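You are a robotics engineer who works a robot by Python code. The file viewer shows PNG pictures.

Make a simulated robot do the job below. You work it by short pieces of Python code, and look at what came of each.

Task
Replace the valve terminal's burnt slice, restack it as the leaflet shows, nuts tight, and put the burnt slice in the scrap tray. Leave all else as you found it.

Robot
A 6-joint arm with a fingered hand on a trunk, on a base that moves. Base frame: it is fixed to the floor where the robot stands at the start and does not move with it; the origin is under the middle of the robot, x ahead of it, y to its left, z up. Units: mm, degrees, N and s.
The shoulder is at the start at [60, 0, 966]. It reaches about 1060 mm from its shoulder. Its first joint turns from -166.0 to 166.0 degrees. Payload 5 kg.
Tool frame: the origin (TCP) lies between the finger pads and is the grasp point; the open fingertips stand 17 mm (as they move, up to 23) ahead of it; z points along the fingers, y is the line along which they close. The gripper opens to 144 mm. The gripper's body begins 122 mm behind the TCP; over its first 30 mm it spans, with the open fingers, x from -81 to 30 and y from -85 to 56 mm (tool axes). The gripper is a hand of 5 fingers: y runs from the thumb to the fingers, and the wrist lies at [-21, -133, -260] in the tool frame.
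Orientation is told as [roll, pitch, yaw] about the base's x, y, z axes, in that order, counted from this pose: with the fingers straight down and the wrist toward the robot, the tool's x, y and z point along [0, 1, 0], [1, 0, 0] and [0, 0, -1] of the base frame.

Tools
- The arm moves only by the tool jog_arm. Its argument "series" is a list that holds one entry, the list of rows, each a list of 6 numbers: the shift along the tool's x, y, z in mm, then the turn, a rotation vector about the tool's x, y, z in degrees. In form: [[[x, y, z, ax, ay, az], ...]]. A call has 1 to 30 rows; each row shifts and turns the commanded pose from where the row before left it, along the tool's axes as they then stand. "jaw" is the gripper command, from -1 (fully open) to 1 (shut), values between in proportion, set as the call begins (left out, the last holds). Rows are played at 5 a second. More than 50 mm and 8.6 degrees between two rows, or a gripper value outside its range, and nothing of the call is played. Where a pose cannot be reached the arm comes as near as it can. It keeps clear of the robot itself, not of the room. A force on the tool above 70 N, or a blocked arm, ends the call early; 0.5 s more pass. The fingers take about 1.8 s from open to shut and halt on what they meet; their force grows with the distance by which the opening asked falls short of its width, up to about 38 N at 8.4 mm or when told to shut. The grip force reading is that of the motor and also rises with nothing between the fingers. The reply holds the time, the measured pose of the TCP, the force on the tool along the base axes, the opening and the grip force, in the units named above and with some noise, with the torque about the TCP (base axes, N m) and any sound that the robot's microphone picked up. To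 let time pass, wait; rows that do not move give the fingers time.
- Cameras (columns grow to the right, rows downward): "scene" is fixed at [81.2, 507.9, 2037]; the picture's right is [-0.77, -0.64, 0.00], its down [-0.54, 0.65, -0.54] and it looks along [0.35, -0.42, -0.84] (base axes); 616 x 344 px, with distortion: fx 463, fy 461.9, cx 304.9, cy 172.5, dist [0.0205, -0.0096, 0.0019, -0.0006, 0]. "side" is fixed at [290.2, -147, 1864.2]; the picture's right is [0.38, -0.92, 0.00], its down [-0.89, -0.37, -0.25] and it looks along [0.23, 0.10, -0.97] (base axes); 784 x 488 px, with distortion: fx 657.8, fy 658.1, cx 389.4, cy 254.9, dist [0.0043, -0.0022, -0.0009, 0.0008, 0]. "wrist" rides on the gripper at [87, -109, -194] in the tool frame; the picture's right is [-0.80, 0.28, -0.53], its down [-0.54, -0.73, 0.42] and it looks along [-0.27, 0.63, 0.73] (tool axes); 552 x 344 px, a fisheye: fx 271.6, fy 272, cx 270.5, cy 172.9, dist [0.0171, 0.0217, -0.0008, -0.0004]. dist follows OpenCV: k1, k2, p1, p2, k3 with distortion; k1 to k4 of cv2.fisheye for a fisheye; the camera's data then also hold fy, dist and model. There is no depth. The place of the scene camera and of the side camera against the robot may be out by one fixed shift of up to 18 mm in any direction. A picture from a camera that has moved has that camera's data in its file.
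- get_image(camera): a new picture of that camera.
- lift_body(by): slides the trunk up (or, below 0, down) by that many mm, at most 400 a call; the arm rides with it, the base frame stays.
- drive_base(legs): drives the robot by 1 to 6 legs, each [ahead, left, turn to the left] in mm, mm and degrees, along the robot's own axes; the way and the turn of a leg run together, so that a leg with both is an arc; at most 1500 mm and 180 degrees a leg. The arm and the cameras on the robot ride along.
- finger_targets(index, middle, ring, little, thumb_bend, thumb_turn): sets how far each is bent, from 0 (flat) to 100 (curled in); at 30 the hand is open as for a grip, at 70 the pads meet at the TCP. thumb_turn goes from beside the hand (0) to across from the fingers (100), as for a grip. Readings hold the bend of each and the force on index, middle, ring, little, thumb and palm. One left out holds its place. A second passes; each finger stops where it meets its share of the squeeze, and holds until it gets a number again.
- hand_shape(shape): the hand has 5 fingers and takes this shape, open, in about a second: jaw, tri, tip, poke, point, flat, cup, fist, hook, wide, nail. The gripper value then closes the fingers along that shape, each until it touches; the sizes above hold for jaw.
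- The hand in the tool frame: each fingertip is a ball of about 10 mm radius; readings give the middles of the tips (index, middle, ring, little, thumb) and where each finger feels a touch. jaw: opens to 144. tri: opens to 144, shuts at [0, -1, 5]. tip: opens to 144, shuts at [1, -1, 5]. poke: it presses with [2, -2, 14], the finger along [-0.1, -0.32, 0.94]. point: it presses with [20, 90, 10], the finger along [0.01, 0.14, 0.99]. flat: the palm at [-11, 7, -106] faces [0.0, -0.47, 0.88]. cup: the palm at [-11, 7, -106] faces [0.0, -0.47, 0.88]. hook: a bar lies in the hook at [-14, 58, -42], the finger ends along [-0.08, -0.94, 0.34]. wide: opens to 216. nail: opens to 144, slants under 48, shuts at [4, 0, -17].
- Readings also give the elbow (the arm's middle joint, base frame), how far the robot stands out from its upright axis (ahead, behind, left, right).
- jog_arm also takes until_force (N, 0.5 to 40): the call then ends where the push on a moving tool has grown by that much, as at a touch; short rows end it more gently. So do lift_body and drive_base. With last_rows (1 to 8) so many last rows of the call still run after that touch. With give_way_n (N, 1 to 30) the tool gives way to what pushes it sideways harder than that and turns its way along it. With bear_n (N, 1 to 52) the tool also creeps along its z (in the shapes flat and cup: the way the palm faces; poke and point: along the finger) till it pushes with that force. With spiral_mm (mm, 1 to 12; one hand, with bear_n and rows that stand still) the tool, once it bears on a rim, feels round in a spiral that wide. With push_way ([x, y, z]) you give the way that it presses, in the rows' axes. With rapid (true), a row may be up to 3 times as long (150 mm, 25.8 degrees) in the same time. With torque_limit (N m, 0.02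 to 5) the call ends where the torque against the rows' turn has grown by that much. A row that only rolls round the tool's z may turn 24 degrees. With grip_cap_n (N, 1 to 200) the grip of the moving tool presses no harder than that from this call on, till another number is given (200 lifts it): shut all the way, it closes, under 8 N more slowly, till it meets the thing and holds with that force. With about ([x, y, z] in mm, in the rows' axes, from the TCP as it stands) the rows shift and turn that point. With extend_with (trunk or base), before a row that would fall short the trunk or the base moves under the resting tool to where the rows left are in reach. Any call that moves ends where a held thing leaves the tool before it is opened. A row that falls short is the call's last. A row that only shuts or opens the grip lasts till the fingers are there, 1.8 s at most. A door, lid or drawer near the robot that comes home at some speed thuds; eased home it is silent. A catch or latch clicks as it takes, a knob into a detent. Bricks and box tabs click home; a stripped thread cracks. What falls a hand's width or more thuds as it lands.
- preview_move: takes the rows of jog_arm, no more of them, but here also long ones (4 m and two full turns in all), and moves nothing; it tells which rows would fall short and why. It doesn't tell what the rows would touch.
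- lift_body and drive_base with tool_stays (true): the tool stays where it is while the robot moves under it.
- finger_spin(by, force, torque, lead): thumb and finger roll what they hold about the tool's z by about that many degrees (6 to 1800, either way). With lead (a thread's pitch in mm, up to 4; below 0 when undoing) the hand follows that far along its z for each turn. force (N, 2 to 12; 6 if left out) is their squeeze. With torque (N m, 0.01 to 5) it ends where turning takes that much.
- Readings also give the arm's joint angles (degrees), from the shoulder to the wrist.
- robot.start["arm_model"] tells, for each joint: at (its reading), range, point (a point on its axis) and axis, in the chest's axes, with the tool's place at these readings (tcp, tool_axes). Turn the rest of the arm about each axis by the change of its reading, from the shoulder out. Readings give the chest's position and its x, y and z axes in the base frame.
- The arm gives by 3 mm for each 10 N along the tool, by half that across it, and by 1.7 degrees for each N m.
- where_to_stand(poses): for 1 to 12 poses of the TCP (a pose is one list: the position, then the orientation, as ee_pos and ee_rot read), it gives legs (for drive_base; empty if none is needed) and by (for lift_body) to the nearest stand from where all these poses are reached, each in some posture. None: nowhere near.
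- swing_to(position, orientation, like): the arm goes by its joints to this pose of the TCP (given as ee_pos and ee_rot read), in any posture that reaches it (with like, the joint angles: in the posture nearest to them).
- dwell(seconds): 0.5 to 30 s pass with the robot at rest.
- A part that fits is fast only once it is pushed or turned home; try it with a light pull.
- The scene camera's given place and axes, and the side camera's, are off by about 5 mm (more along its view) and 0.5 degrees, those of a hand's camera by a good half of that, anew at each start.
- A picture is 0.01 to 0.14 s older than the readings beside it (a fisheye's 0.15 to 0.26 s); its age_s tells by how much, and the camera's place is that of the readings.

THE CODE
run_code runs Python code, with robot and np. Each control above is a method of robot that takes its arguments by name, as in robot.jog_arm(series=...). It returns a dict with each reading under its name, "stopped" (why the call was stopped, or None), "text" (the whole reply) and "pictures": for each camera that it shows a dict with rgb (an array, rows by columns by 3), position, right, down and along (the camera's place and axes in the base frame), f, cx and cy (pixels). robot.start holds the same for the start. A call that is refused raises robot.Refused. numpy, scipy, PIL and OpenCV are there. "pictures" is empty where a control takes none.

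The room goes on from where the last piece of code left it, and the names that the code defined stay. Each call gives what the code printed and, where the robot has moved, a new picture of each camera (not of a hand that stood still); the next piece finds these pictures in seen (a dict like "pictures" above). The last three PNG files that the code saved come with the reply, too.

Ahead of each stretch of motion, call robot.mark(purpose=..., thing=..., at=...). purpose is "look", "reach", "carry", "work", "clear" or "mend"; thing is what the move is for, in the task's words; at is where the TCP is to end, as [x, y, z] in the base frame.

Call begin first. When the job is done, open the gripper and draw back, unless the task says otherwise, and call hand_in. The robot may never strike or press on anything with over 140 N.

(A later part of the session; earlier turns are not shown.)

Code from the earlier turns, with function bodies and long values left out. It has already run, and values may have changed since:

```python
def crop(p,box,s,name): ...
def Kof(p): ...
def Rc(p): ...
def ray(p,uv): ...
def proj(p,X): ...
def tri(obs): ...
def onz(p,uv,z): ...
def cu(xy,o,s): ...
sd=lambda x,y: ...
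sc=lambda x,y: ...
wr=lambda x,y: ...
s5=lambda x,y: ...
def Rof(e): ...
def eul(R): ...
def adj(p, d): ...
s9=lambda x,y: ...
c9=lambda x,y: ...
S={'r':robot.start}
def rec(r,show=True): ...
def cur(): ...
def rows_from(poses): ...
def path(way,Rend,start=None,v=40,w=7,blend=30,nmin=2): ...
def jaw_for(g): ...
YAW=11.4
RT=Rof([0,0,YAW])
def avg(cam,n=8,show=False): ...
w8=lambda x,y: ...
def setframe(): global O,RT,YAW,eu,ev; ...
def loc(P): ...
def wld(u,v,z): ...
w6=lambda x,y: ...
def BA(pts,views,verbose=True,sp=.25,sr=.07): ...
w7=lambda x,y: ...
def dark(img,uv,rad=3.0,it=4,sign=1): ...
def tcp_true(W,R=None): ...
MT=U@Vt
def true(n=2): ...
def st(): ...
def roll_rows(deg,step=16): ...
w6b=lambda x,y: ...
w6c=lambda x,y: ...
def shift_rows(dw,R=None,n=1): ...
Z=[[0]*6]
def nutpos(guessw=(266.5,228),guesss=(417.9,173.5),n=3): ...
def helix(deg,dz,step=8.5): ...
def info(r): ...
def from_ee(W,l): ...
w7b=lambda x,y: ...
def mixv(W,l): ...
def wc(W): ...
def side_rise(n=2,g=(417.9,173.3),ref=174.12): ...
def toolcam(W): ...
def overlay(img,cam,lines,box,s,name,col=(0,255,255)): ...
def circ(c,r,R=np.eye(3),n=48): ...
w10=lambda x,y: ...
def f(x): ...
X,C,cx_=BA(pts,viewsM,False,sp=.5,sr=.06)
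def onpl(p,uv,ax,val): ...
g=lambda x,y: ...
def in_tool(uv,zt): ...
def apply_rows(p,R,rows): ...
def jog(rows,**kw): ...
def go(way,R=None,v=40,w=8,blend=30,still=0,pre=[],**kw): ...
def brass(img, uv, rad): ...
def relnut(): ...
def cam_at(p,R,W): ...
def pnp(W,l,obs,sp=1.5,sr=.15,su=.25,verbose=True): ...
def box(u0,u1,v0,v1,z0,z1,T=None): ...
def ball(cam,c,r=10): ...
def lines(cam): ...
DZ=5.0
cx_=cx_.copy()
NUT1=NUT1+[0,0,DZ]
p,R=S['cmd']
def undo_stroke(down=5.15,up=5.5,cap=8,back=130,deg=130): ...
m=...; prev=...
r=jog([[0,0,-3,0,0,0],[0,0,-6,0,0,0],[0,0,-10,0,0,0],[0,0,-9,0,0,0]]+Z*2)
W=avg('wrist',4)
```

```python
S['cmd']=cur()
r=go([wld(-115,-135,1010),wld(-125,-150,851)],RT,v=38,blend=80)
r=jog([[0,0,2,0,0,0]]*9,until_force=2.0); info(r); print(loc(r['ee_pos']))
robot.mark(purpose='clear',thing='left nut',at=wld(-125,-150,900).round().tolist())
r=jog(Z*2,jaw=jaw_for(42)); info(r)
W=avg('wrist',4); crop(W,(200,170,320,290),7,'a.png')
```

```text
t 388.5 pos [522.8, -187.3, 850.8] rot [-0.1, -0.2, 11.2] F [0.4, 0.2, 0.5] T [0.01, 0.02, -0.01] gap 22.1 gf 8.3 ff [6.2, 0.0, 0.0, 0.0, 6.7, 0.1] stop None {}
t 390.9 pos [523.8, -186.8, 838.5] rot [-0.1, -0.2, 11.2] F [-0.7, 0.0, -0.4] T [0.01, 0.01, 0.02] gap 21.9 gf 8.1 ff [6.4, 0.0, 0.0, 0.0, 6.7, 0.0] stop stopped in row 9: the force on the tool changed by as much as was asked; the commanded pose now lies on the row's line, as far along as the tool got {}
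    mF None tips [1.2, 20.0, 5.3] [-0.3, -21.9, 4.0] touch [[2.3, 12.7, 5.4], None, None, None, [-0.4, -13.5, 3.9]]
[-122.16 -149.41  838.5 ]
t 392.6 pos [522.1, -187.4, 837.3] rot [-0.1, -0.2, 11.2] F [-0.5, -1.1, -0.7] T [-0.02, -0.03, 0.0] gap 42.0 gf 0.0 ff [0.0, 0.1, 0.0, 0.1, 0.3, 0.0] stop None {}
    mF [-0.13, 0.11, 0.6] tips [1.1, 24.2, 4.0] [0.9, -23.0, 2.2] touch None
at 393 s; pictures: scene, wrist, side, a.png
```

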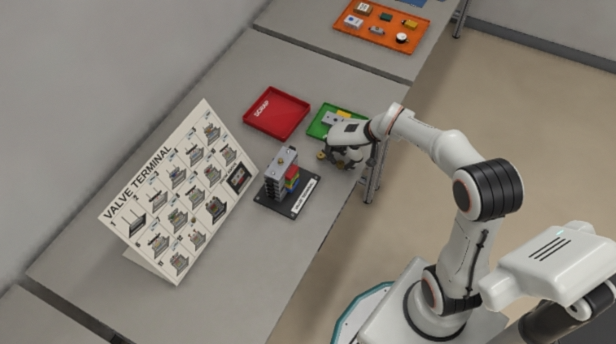

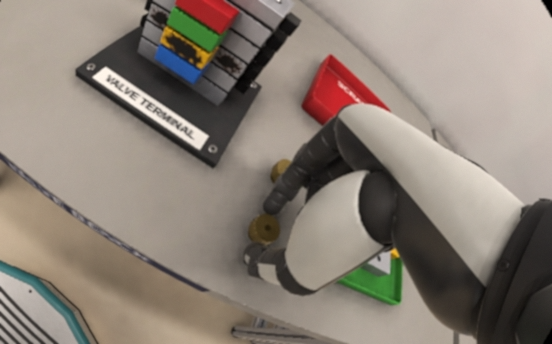

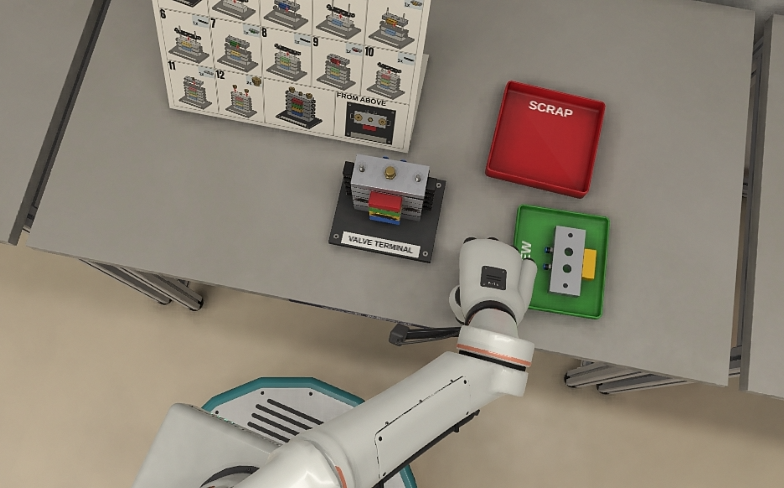

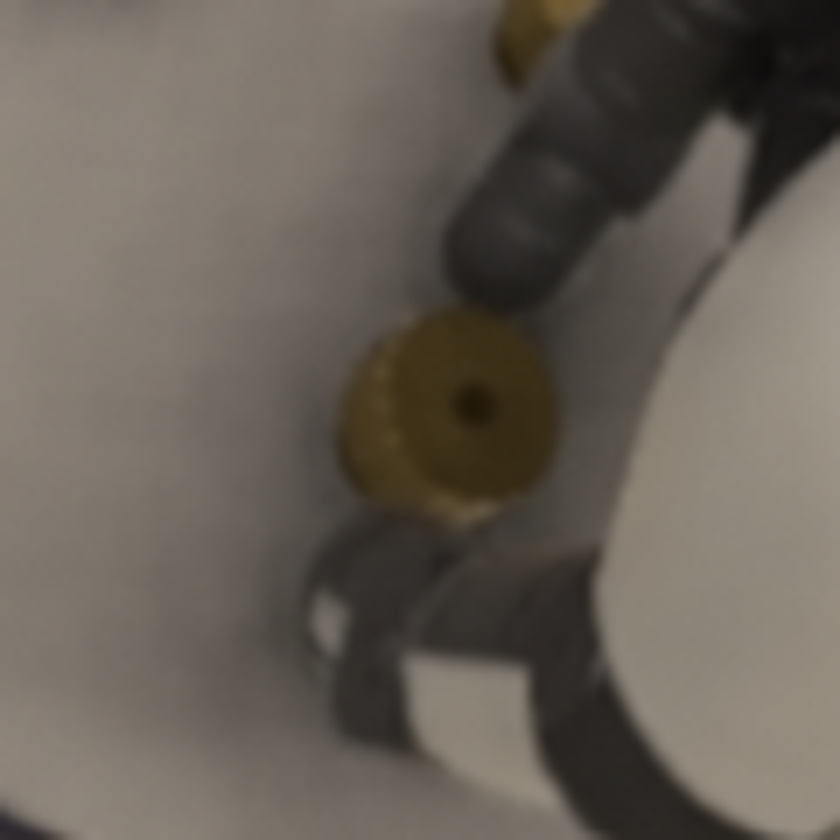

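```python
ZT=823.0
robot.mark(purpose='reach',thing='end plate',at=wld(0,3.5,952).round().tolist())
p,R=S['cmd']
r=go([p+[0,0,175],wld(0,3.5,1005)],RT,v=40,blend=80)
r=rec(robot.hand_shape(shape='jaw')); print(r['fingertips'],loc(r['ee_pos']),loc(S['cmd'][0]))
W=avg('wrist',6); Sd=avg('side',4); 
cm=wc(W); overlay(W,cm,box(-24,24,-54.5,54.5,939,952.3),(130,150,370,344),6,'a.png')
for n in ('FL','FR','BR','BL'): print(n,proj(cm,X[n]))
```

```text
t 396.3 pos [612.2, -13.5, 1004.5] rot [-0.1, -0.2, 11.6] F [-0.6, -0.6, -0.6] T [-0.02, -0.01, 0.0] gap 41.9 gf 0.0 ff [0.0, 0.1, 0.1, 0.0, 0.1, 0.0] stop None {}
t 397.2 pos [612.5, -13.2, 1003.8] rot [0.0, -0.2, 11.7] F [-0.5, -0.8, 0.7] T [0.01, -0.02, 0.02] gap 134.5 gf 0.1 ff [0.0, 0.1, 0.1, 0.0, 0.1, 0.0] stop None {}
[[7.4, 80.6, 5.1], [-16.0, 77.6, 5.9], [-41.2, 73.6, 2.3], [-62.8, 69.3, -21.5], [-0.4, -81.7, 2.7]] [  -0.95    3.28 1003.8 ] [   0.     3.5 1005. ]
FL [[134.07 282.35]]
FR [[231.13 329.21]]
BR [[257.06 257.02]]
BL [[174.33 208.79]]
at 398 s; pictures: scene, wrist, side, a.png
```

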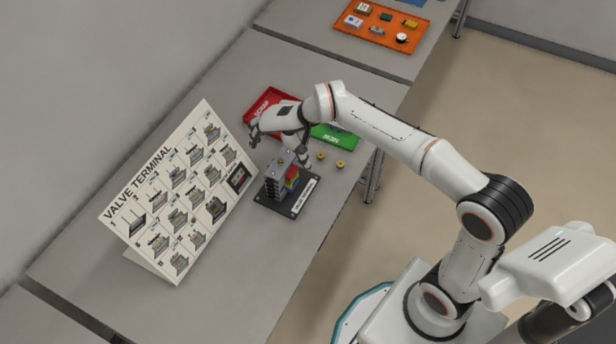

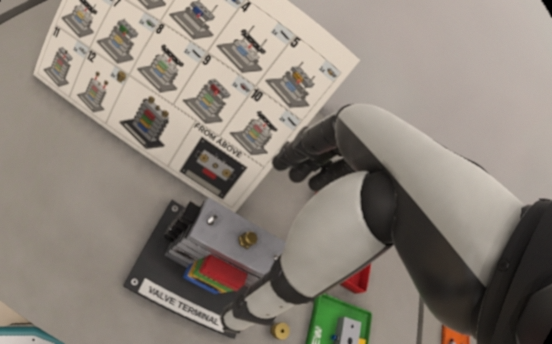

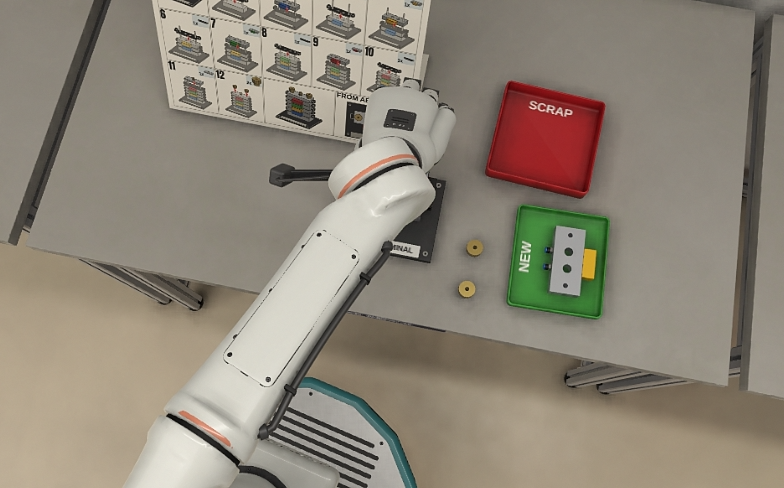

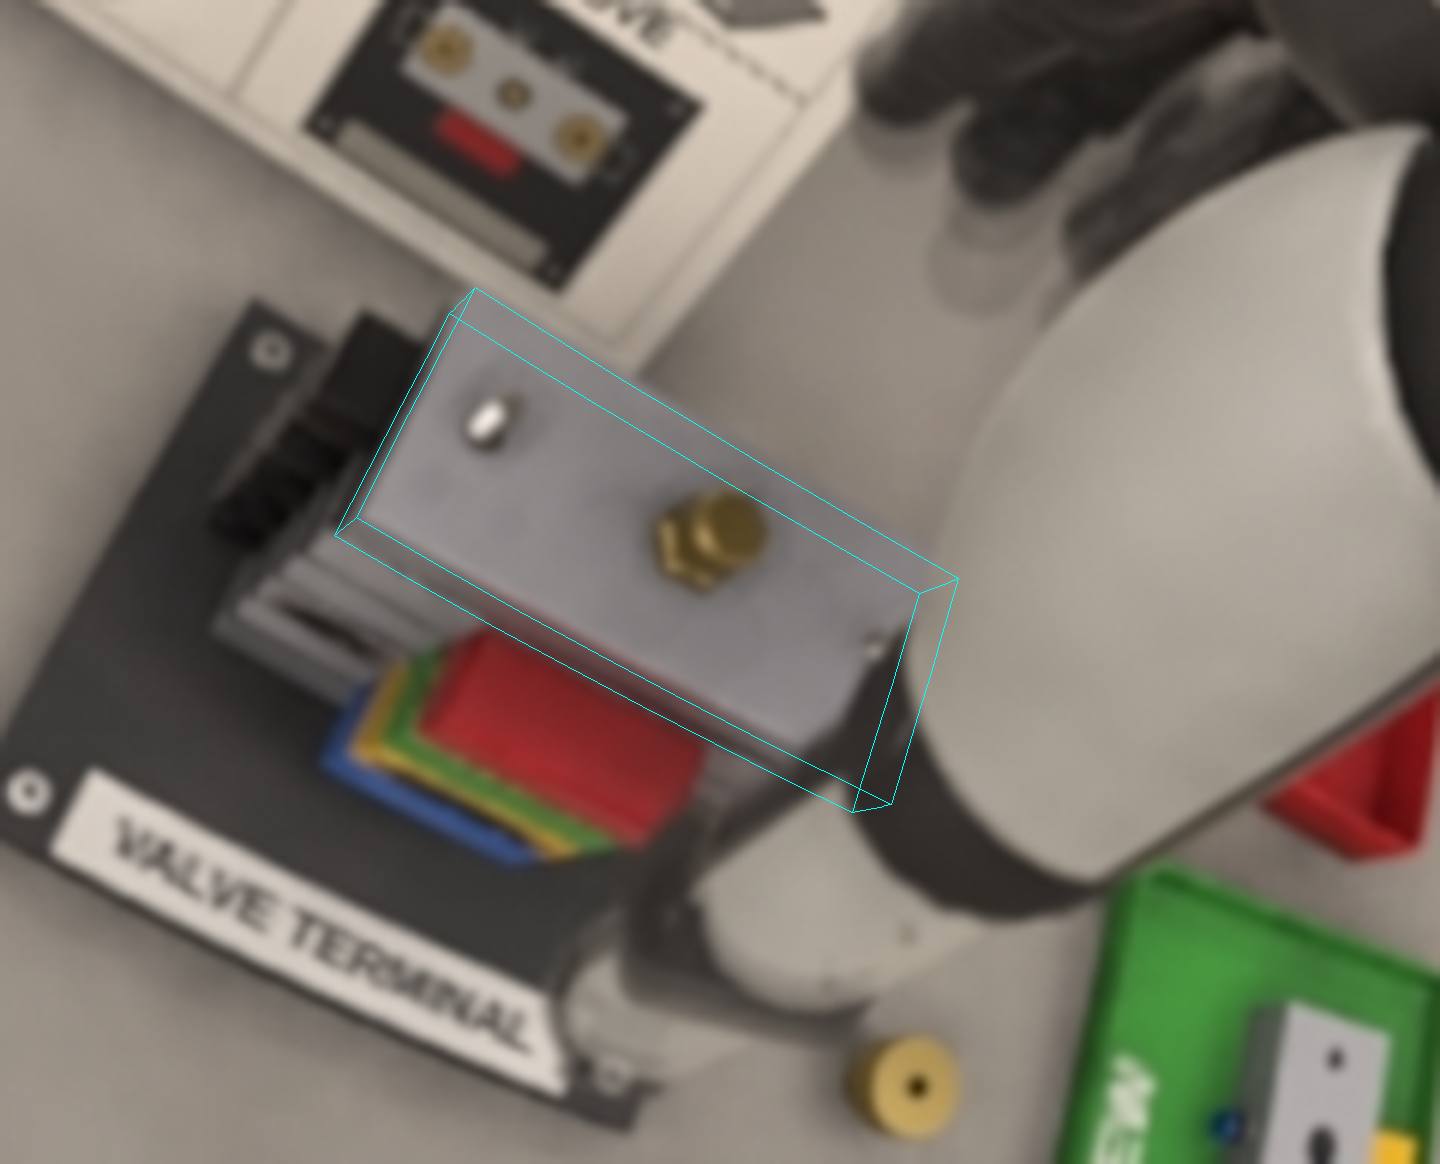

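```python
r=go(wld(0.5,3.5,952.5),RT,v=14,jaw=jaw_for(72),grip_cap_n=15,still=1); print(r['fingertips'],loc(r['ee_pos']))
r=rec(robot.finger_targets(index=70,middle=70,thumb_bend=70)); print(r['fingertips'],r.get('touch'),r['bend'],loc(r['ee_pos']))
W=avg('wrist',4); cm=wc(W); overlay(W,cm,box(-24,24,-54.5,54.5,939,952.3),(130,130,370,330),6,'a.png')
```

```text
t 402.1 pos [611.9, -14.0, 951.3] rot [-0.1, -0.2, 11.6] F [0.3, -0.2, 0.1] T [0.01, 0.03, 0.02] gap 72.1 gf 0.1 ff [0.0, 0.0, 0.0, 0.0, 0.1, 0.0] stop None {}
[[8.4, 45.7, 5.5], [-14.6, 46.6, 4.8], [-39.3, 47.0, 2.0], [-61.4, 49.2, -17.2], [-0.3, -46.8, 4.1]] [ -1.69   2.61 951.3 ]
t 403.3 pos [611.5, -13.5, 955.0] rot [-0.2, -0.2, 11.6] F [-5.7, -1.7, 5.1] T [-0.08, 0.07, 0.05] gap 46.7 gf 3.4 ff [0.2, 0.1, 0.0, 0.0, 6.8, 0.1] stop None {}
[[10.4, 34.0, 7.5], [-17.7, 35.1, 8.4], [-39.3, 47.0, 2.0], [-61.4, 49.2, -17.2], [-0.2, -25.8, 5.9]] [None, None, None, None, [-0.1, -19.8, 5.2]] [55.0, 55.0, 50.0, 50.0, 64.0, 100.0] [ -1.99   3.18 955.  ]
at 403 s; pictures: scene, wrist, side, a.png
```

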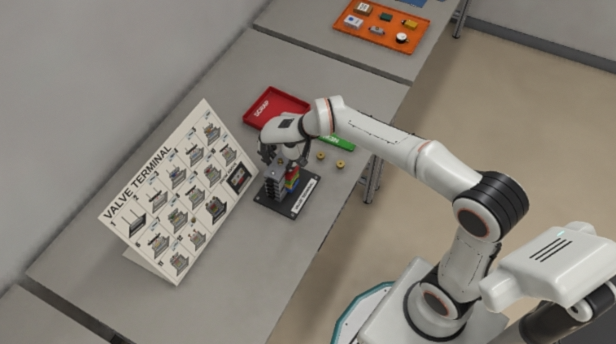

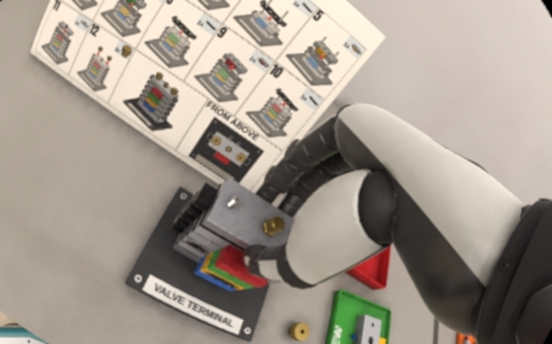

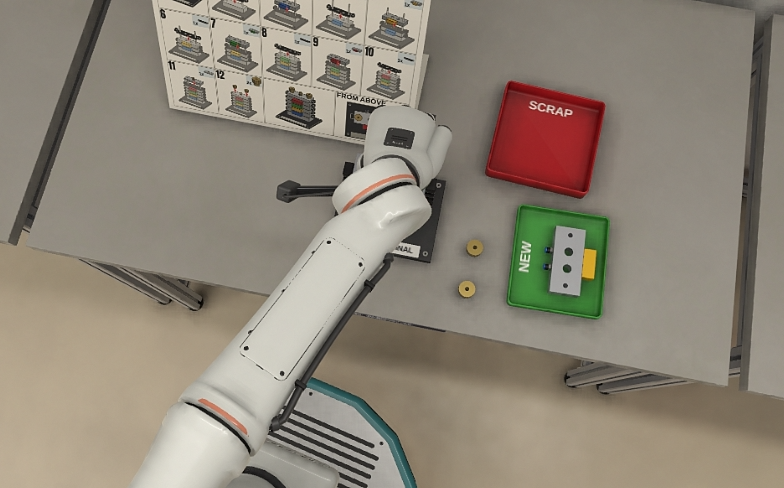

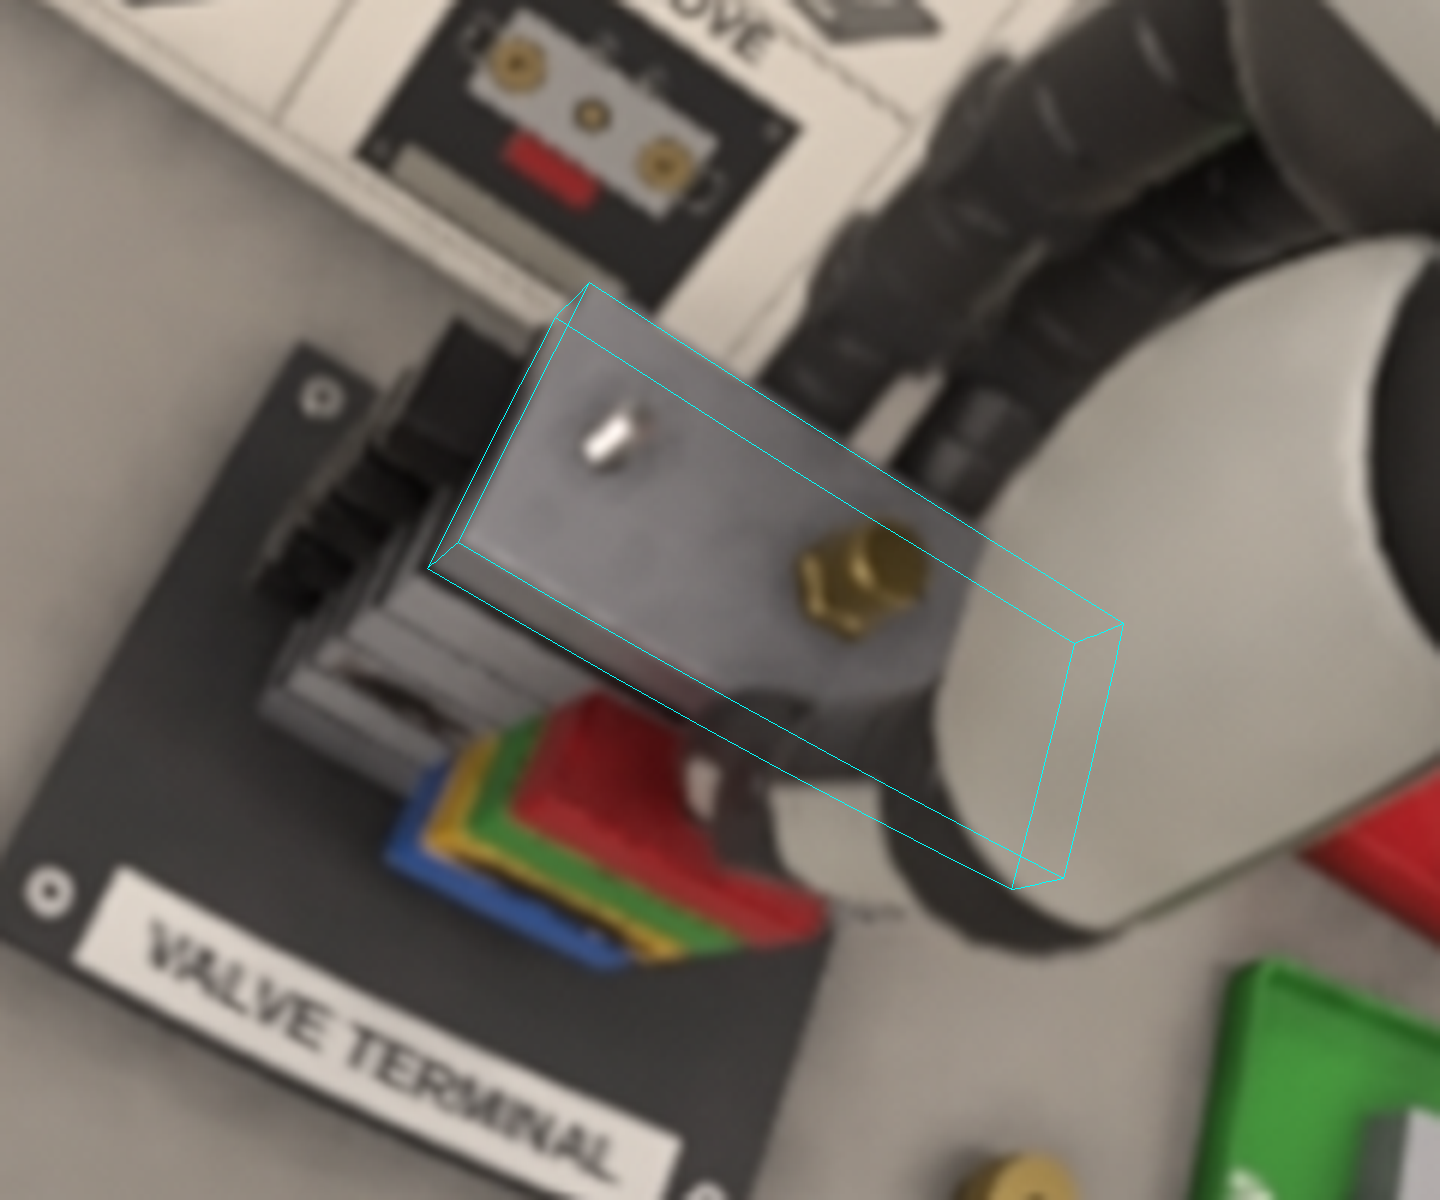

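```python
r=rec(robot.dwell(seconds=0.6)); print(r['mean force'],r['fingertips'],r.get('touch'),r['bend'],loc(r['ee_pos']))
Sc=avg('scene',8); p,R=cur()
overlay(Sc,C['scene'],box(-24,24,-54.5,54.5,939,952.3)+[(ball(C['scene'],p+R@np.array(r['fingertips'][i])),(255,0,255)) for i in (0,1,4)],(245,130,315,200),16,'b.png')
```

```text
t 404.1 pos [610.9, -15.0, 955.5] rot [-0.2, -0.3, 11.6] F [-3.6, -0.2, 4.8] T [-0.13, 0.19, 0.02] gap 45.4 gf 5.5 ff [0.7, 2.1, 0.0, 0.0, 8.4, 0.0] stop None {}
[-5.97, -1.35, 8.45] [[10.9, 32.3, 9.0], [-16.6, 33.1, 10.2], [-39.3, 47.0, 2.0], [-61.4, 49.2, -17.2], [-0.8, -25.7, 7.5]] [[11.1, 27.4, 9.4], [-17.3, 26.5, 10.5], None, None, [-0.3, -21.2, 7.6]] [55.0, 56.0, 50.0, 50.0, 66.0, 100.0] [ -2.87   1.83 955.5 ]
at 404 s; pictures: scene, wrist, side, b.png
```

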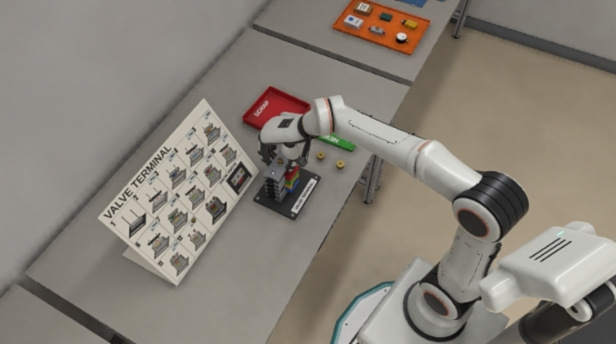

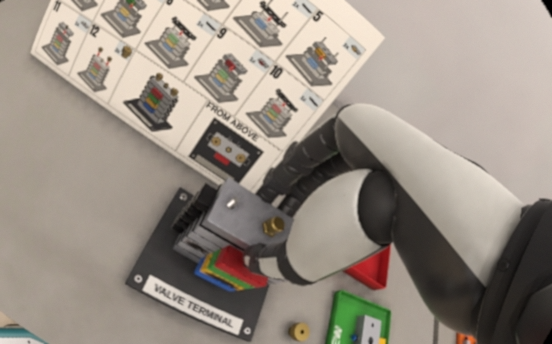

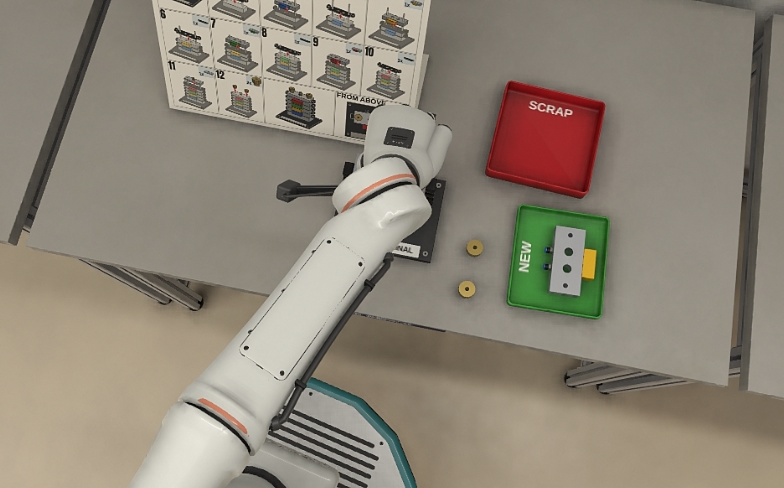

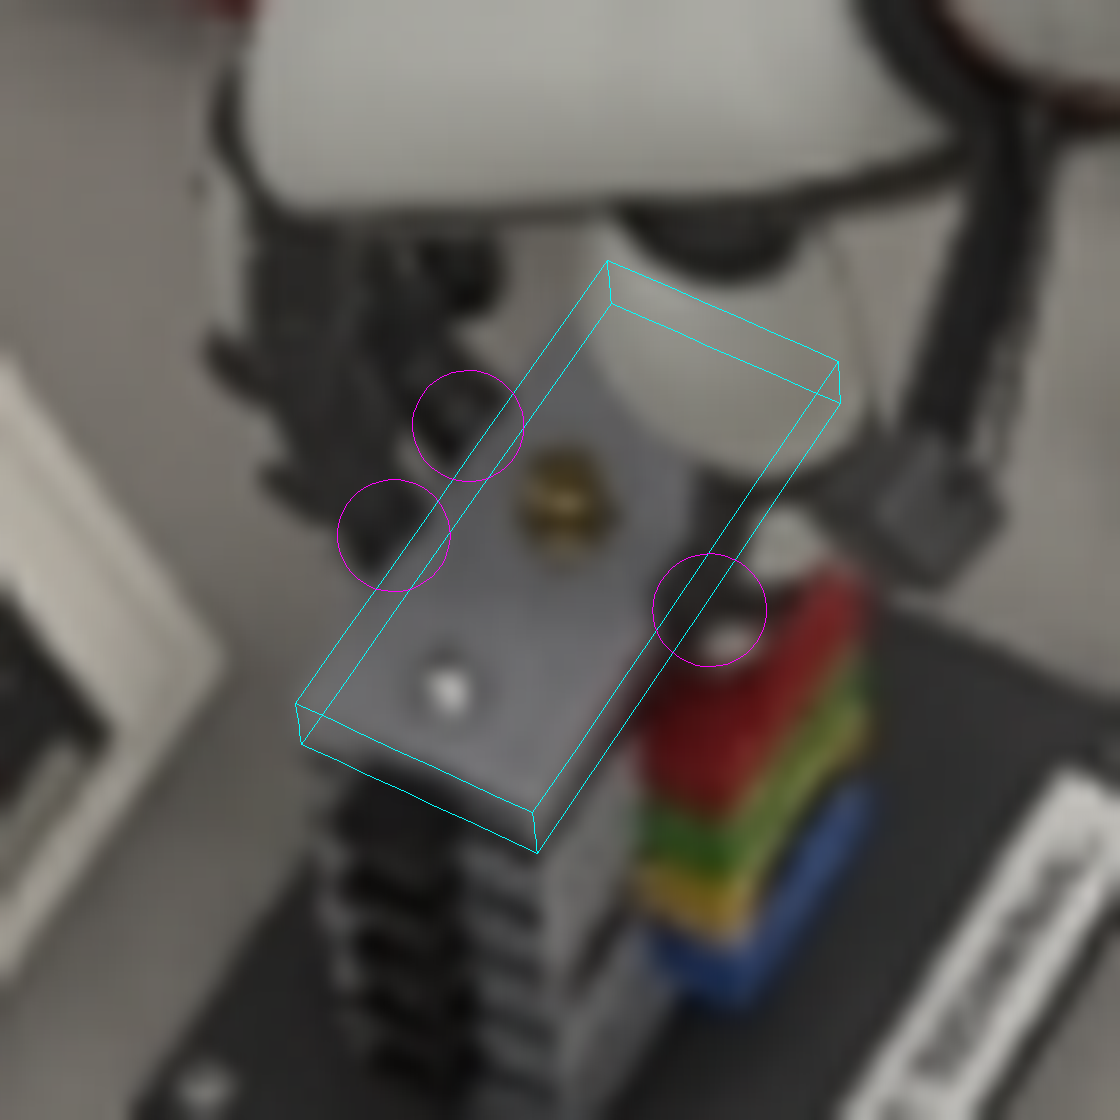

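```python
robot.mark(purpose='carry',thing='end plate',at=wld(-140,170,845).round().tolist())
r=jog(Z*2+[[0,0,-1.5,0,0,0]]*3+Z*2); info(r); print(r['fingertips'],r['bend'],loc(r['ee_pos']))
W=avg('wrist',3); cm=wc(W); overlay(W,cm,box(-24,24,-54.5,54.5,939,952.3),(130,130,370,330),6,'a.png')
```

```text
t 405.8 pos [612.1, -14.8, 957.3] rot [-0.1, -0.2, 11.6] F [-1.2, 0.5, 2.7] T [-0.01, 0.02, -0.04] gap 43.7 gf 11.3 ff [5.9, 5.2, 0.1, 0.1, 11.8, 0.0] stop None {}
    mF [-0.8, 0.0, 2.99] tips [9.8, 29.9, 9.2] [-1.2, -27.2, 8.9] touch [[9.4, 26.4, 9.5], [-16.7, 25.7, 10.1], None, None, [-1.3, -21.9, 7.9]]
[[9.8, 29.9, 9.2], [-16.7, 30.5, 10.4], [-39.3, 47.0, 2.0], [-61.4, 49.2, -17.2], [-1.2, -27.2, 8.9]] [56.0, 57.0, 50.0, 50.0, 68.0, 100.0] [ -1.66   1.79 957.3 ]
at 406 s; pictures: scene, wrist, side, a.png
```

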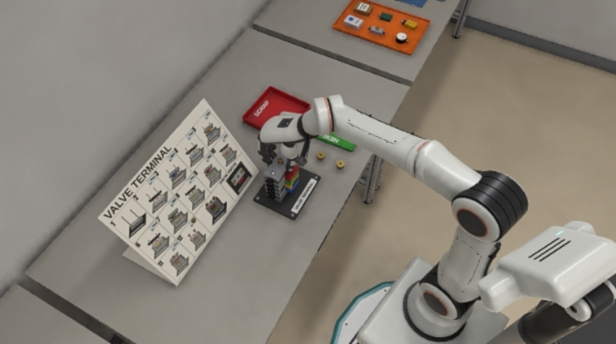

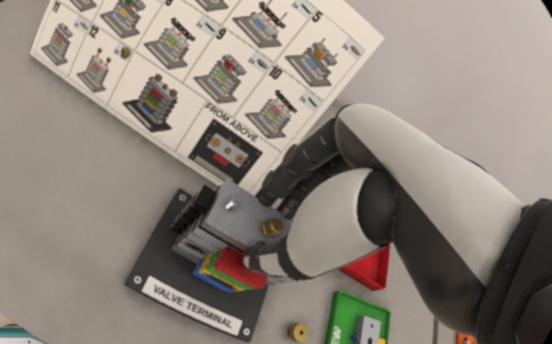

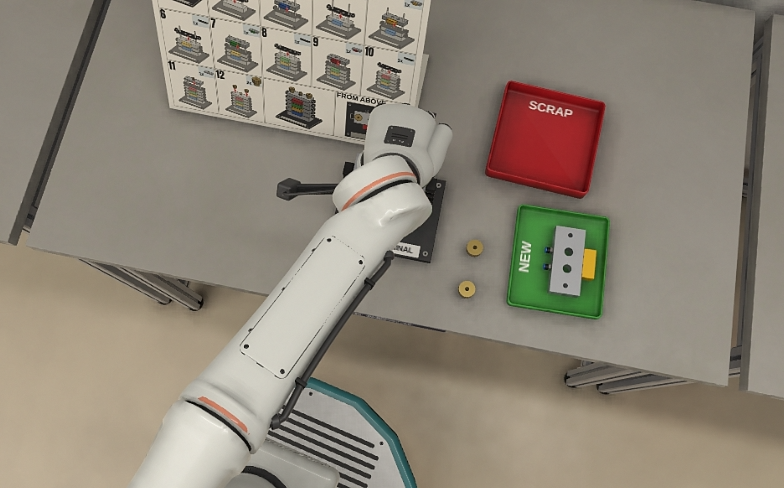

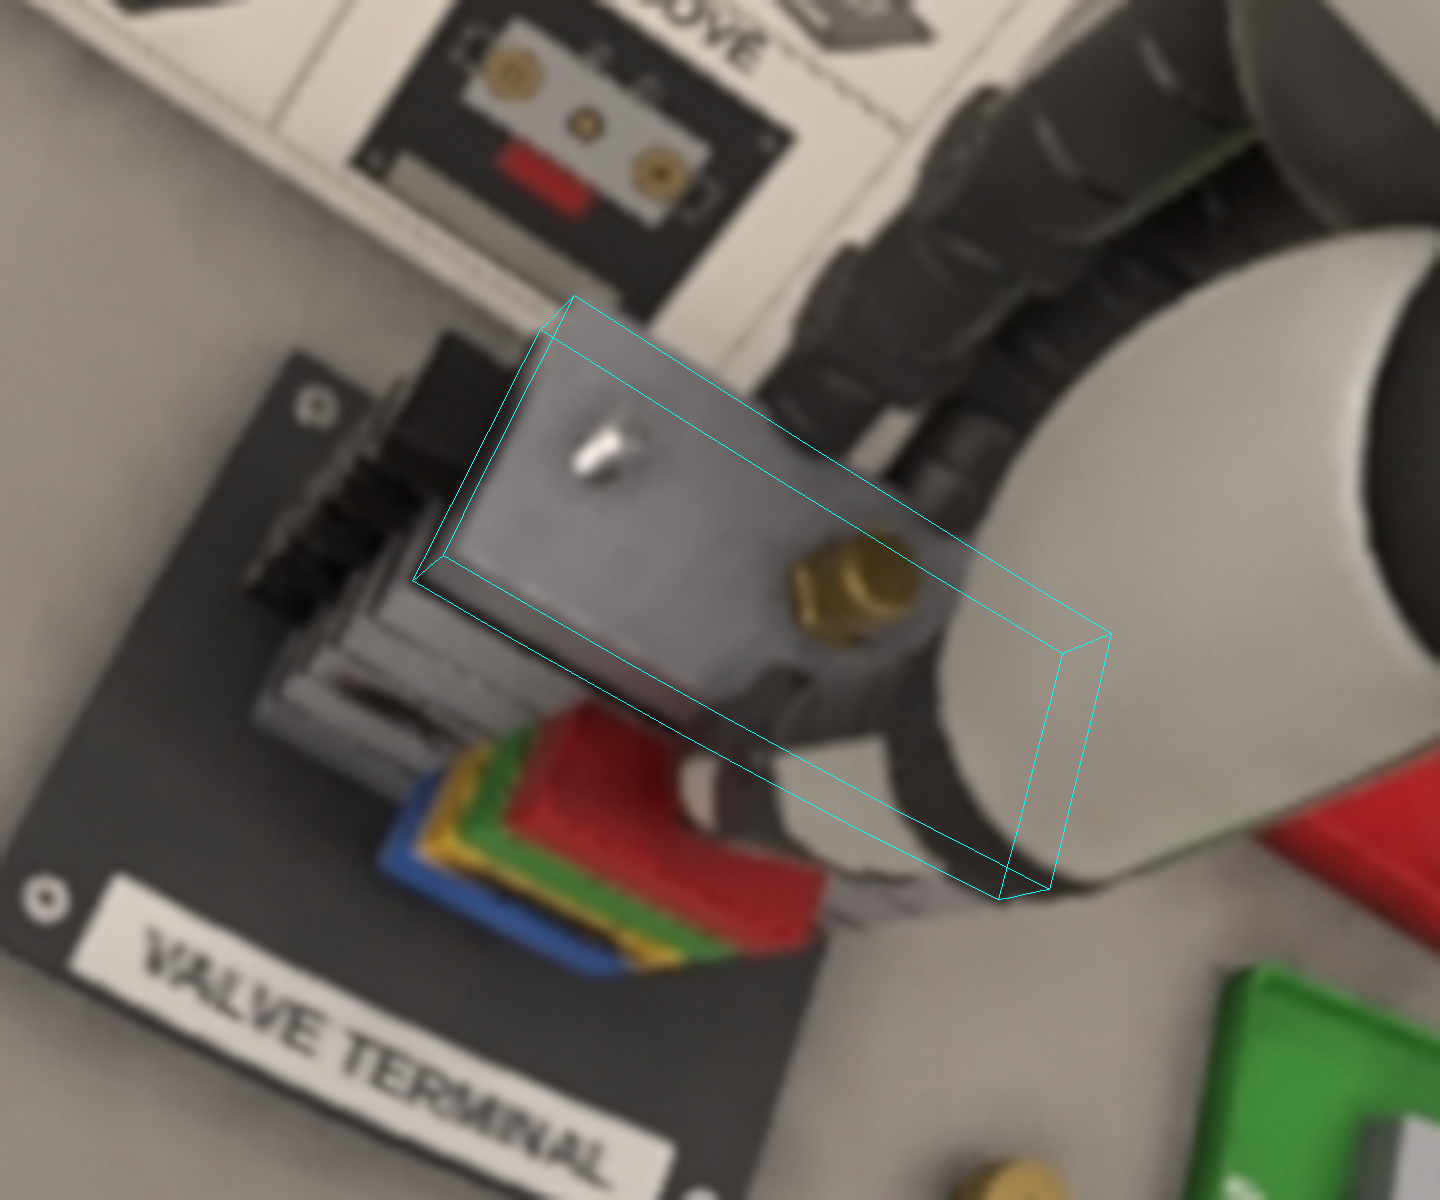

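```python
r=jog([[0,0,-2,0,0,0]]+[[0,0,-4,0,0,0]]*9+[[0,0,-2,0,0,0]]+Z*2,until_force=10); info(r); print(r['fingertips'],r['bend'],loc(r['ee_pos']))
W=avg('wrist',5); WP=W; LP=r; cm=wc(W); h=r['ee_pos'][2]-957.3
overlay(W,cm,box(-24,24,-54.5,54.5,939+h,952.3+h),(130,130,370,330),6,'a.png')
Sc=avg('scene',6); crop(Sc,(245,120,325,210),13,'b.png')
```

```text
t 408.6 pos [612.3, -13.1, 995.1] rot [-0.1, -0.2, 11.6] F [-0.8, -0.7, -2.4] T [-0.01, 0.0, -0.01] gap 43.5 gf 11.2 ff [5.8, 5.3, 0.0, 0.0, 11.1, 0.0] stop None {}
    mF [-0.01, -0.2, -1.66] tips [9.8, 29.9, 9.2] [-2.0, -26.7, 8.3] touch [[10.6, 26.2, 8.7], [-17.3, 25.8, 11.0], None, None, [-2.2, -22.3, 8.0]]
[[9.8, 29.9, 9.2], [-16.6, 30.7, 10.3], [-39.3, 47.0, 2.0], [-61.4, 49.2, -17.2], [-2.0, -26.7, 8.3]] [56.0, 56.0, 50.0, 50.0, 68.0, 100.0] [ -1.13   3.41 995.1 ]
at 409 s; pictures: scene, wrist, side, a.png, b.png
```

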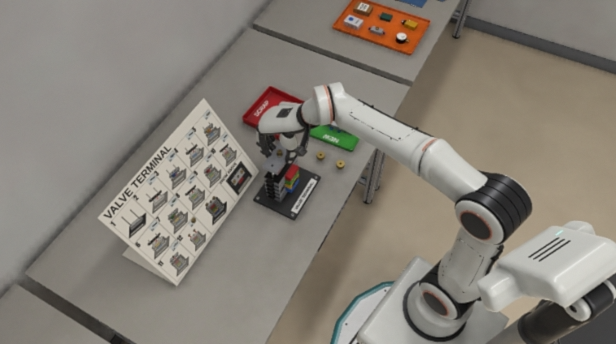

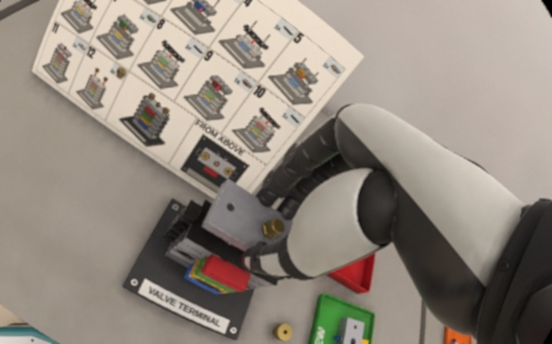

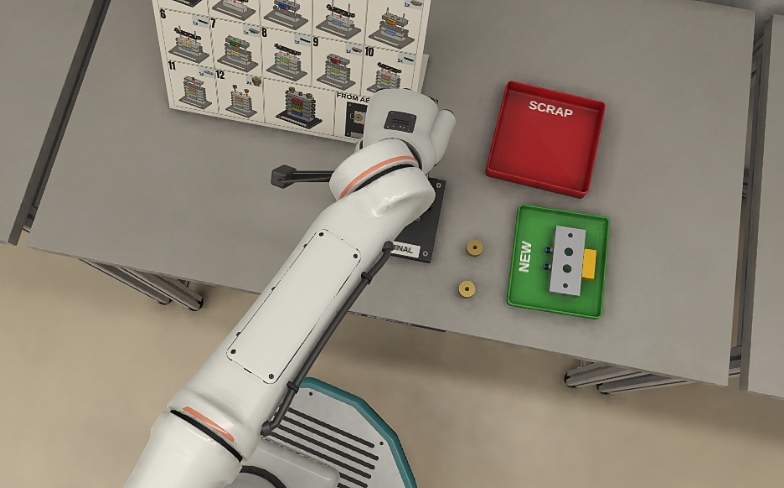

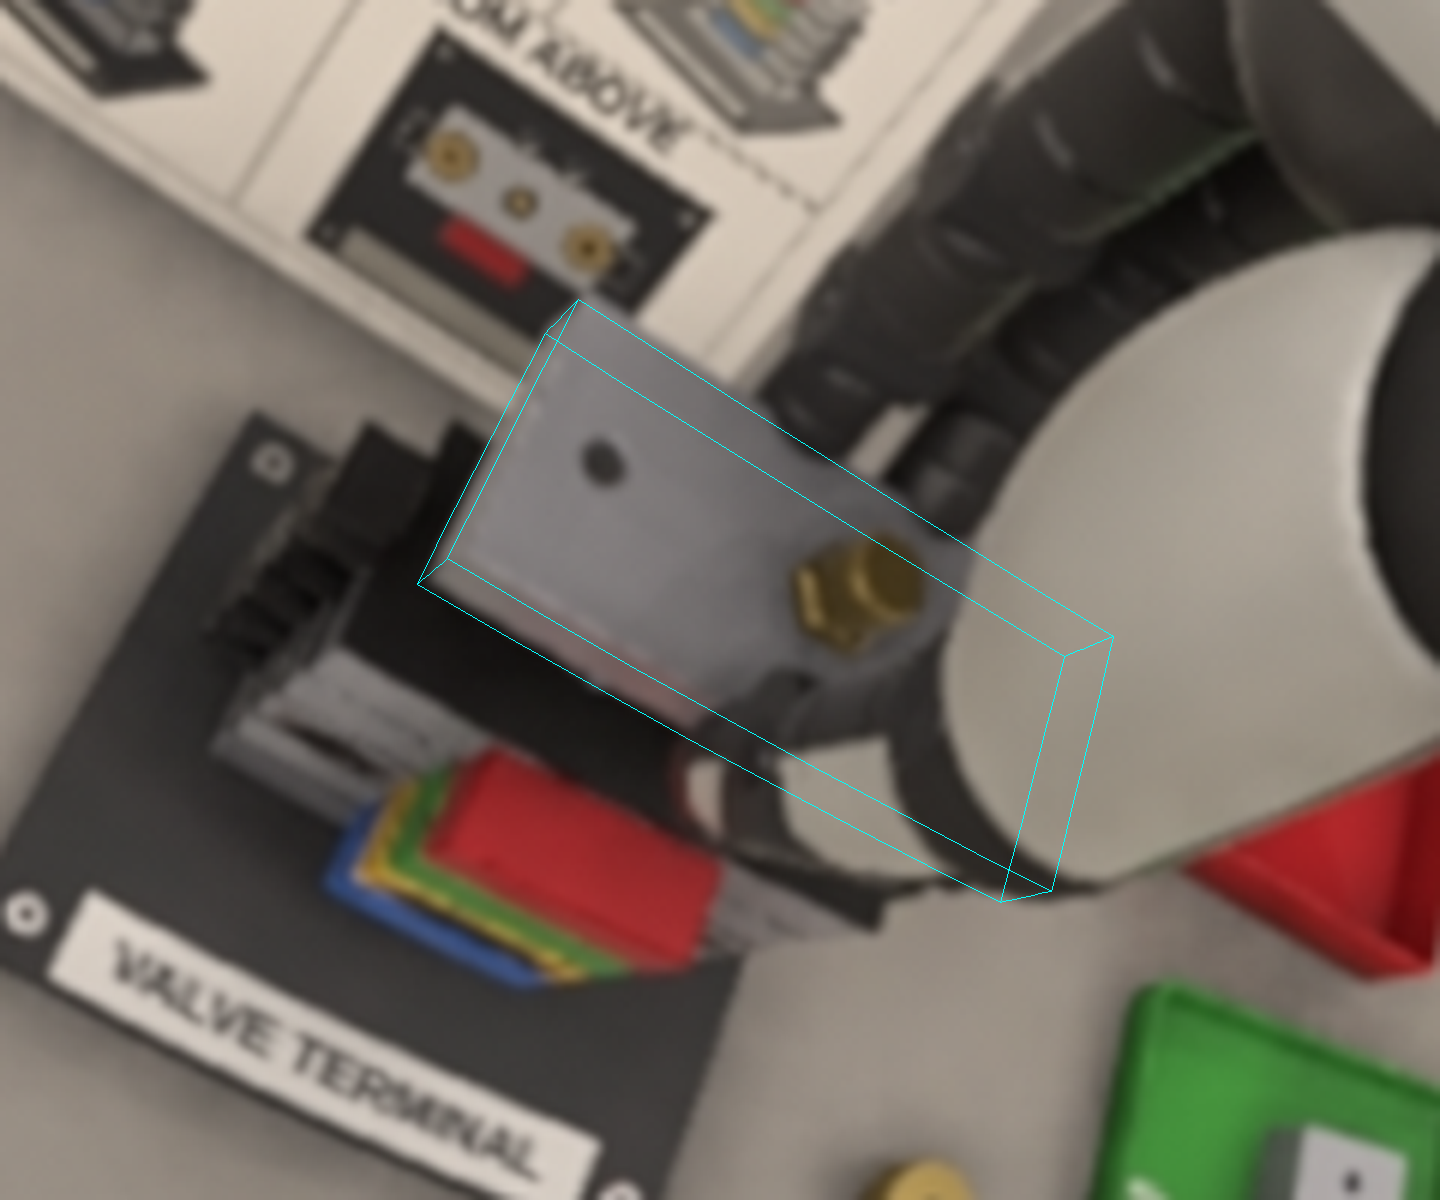

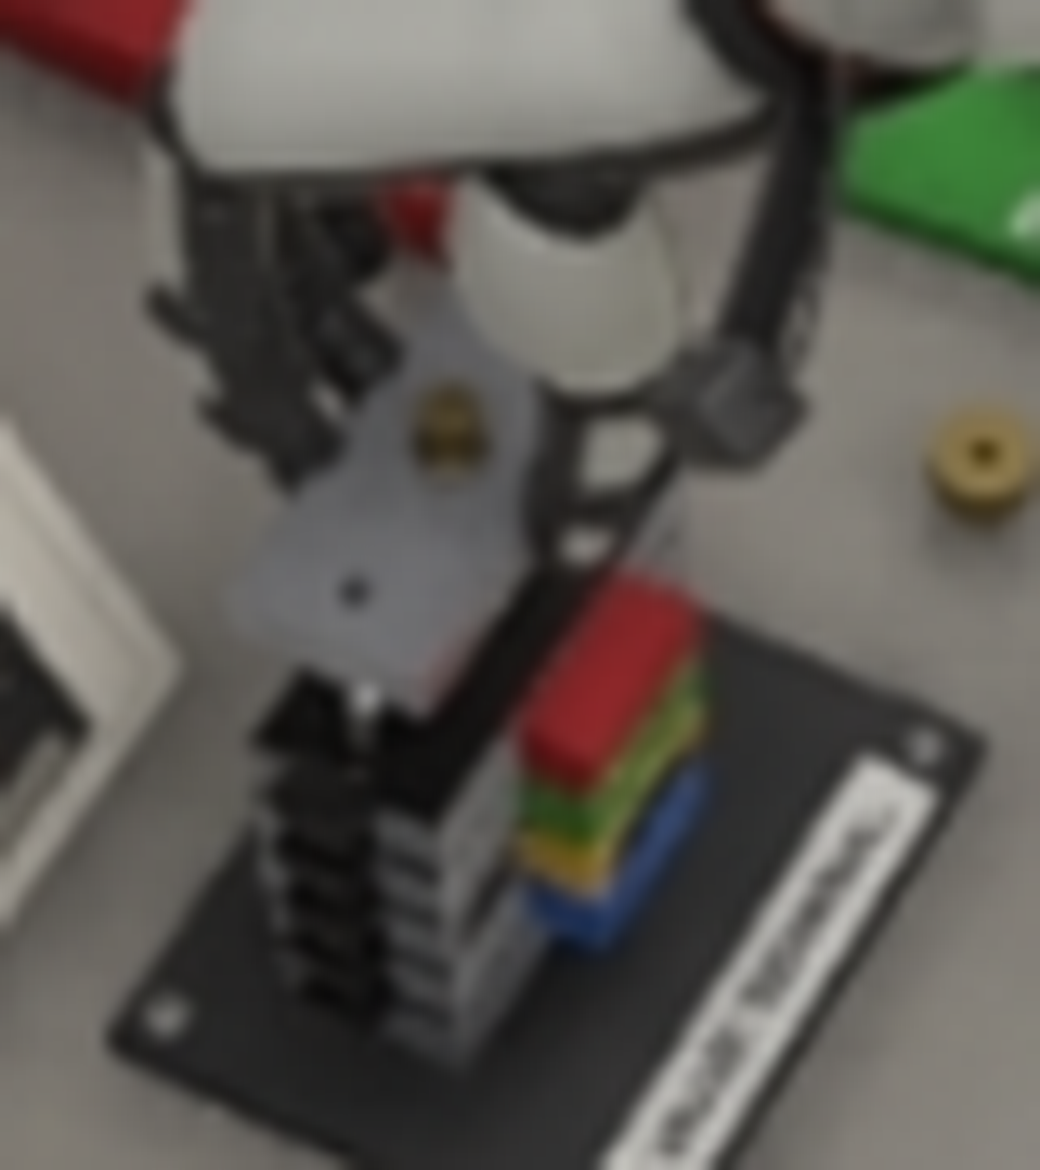

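```python
NC=(X['newfar']+X['newnear'])/2; d=X['newfar']-X['newnear']; NY=np.degrees(np.arctan2(d[1],d[0])); print(NC,loc(NC),NY)
def pv(way,R):
    rows=path(way,R,start=S['cmd'],v=150,w=25,blend=10); print(robot.preview_move(series=[rows])['text'][:700]); print('--')
pv([NC+[0,0,150],NC+[2,-3,0]],Rof([0,0,NY+90]))
pv([NC+[0,0,150],NC+[0,0,12]],Rof([0,0,NY]))
pv([wld(0,0,1000),wld(0,0,908)],Rof([0,0,YAW-90]))
pv([wld(-20,340,1000),wld(-20,340,840)],RT)
pv([wld(-135,175,1000),wld(-135,175,840)],RT)
print(robot.where_to_stand(poses=[[*NC,0,0,NY+90],[*(NC+[0,0,150]),0,0,NY+90],[*wld(0,0,890),0,0,YAW]])['text'])
```

```text
[ 629.16 -318.07  843.6 ] [ -44.78 -298.89  843.6 ] 13.562458331306201
would fall short: row 5, 6, 7 (row 5: joint 6 at its end (1 is at the shoulder); short by 10.0 mm and 3.0 degrees; the last pose is in reach with the trunk moved by 50.0 mm; with extend_with the robot looks for a place from which the rows are in reach)
fingertips at the last pose, as now bent (base frame): [[614.0, -295.0, 833.0], [640.0, -288.0, 831.0], [657.0, -267.0, 841.0], [678.0, -260.0, 859.0], [639.0, -348.0, 834.0]]
--
every row is in reach
fingertips at the last pose, as now bent (base frame): [[655.0, -302.0, 845.0], [663.0, -328.0, 843.0], [683.0, -346.0, 853.0], [691.0, -367.0, 871.0], [603.0, -328.0, 846.0]]
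--
every row is in reach
fingertips at the last pose, as now bent (base frame): [[629.0, -45.0, 898.0], [602.0, -51.0, 896.0], [584.0, -71.0, 906.0], [563.0, -78.0, 924.0], [605.0, 9.0, 899.0]]
--
every row is in reach
fingertips at the last pose, as now bent (base frame): [[553.0, 328.0, 830.0], [559.0, 301.0, 828.0], [579.0, 283.0, 838.0], [586.0, 262.0, 856.0], [499.0, 304.0, 831.0]]
--
every row is in reach
fingertips at the last pose, as now bent (base frame): [[473.0, 143.0, 830.0], [480.0, 117.0, 828.0], [500.0, 98.0, 838.0], [506.0, 77.0, 856.0], [420.0, 120.0, 831.0]]
--
legs: [[150.0, -150.0, 0.0]]
by: 100.0
at 409 s; pictures: scene, wrist, side
```

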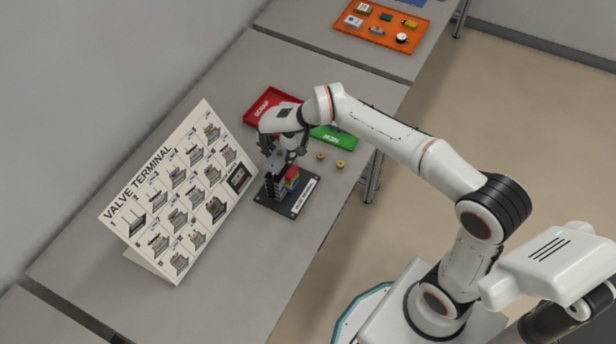

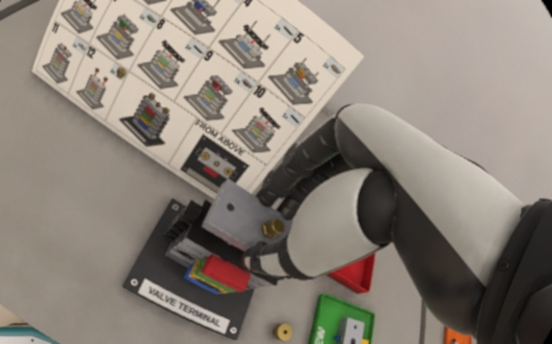

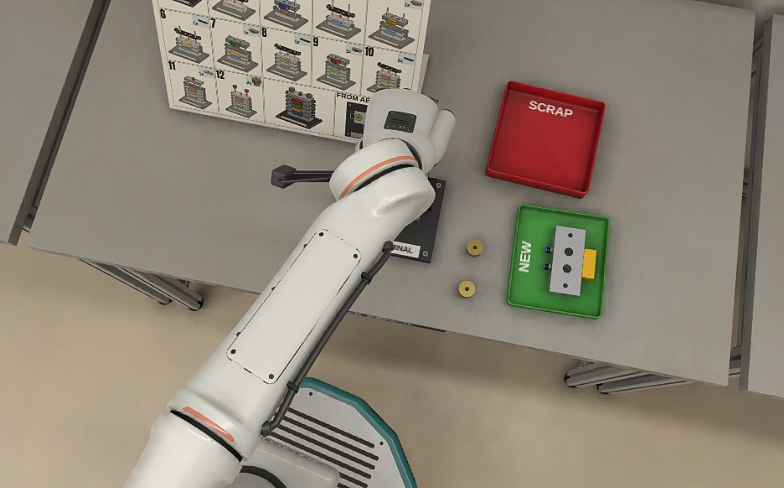

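```python
r=go([wld(-130,170,1005),wld(-140,180,853)],RT,v=32,blend=90)
r=jog([[0,0,2,0,0,0]]*9,until_force=3.0); info(r); print(loc(r['ee_pos']),r['fingertips'])
W=avg('wrist',3); crop(W,(130,130,370,330),5,'a.png')
```

```text
t 411.8 pos [439.2, 131.8, 851.1] rot [0.0, -0.1, 11.5] F [-0.4, 0.1, -2.7] T [0.03, -0.02, 0.01] gap 43.5 gf 11.4 ff [5.9, 5.2, 0.1, 0.0, 11.2, 0.1] stop None {}
t 413.7 pos [439.4, 130.9, 843.1] rot [0.0, -0.2, 11.5] F [-1.1, 0.7, -0.6] T [-0.04, -0.03, 0.01] gap 43.6 gf 11.6 ff [5.1, 7.8, 0.1, 0.0, 11.1, 0.0] stop stopped in row 7: the force on the tool changed by as much as was asked; the commanded pose now lies on the row's line, as far along as the tool got {}
    mF None tips [9.8, 29.9, 9.2] [-5.1, -27.7, 8.2] touch [[10.1, 25.9, 9.7], [-16.6, 27.3, 13.3], None, None, [-4.9, -21.9, 8.3]]
[-142.21  178.7   843.1 ] [[9.8, 29.9, 9.2], [-17.3, 31.5, 10.5], [-39.3, 47.0, 2.0], [-61.4, 49.2, -17.2], [-5.1, -27.7, 8.2]]
at 414 s; pictures: scene, wrist, side, a.png
```

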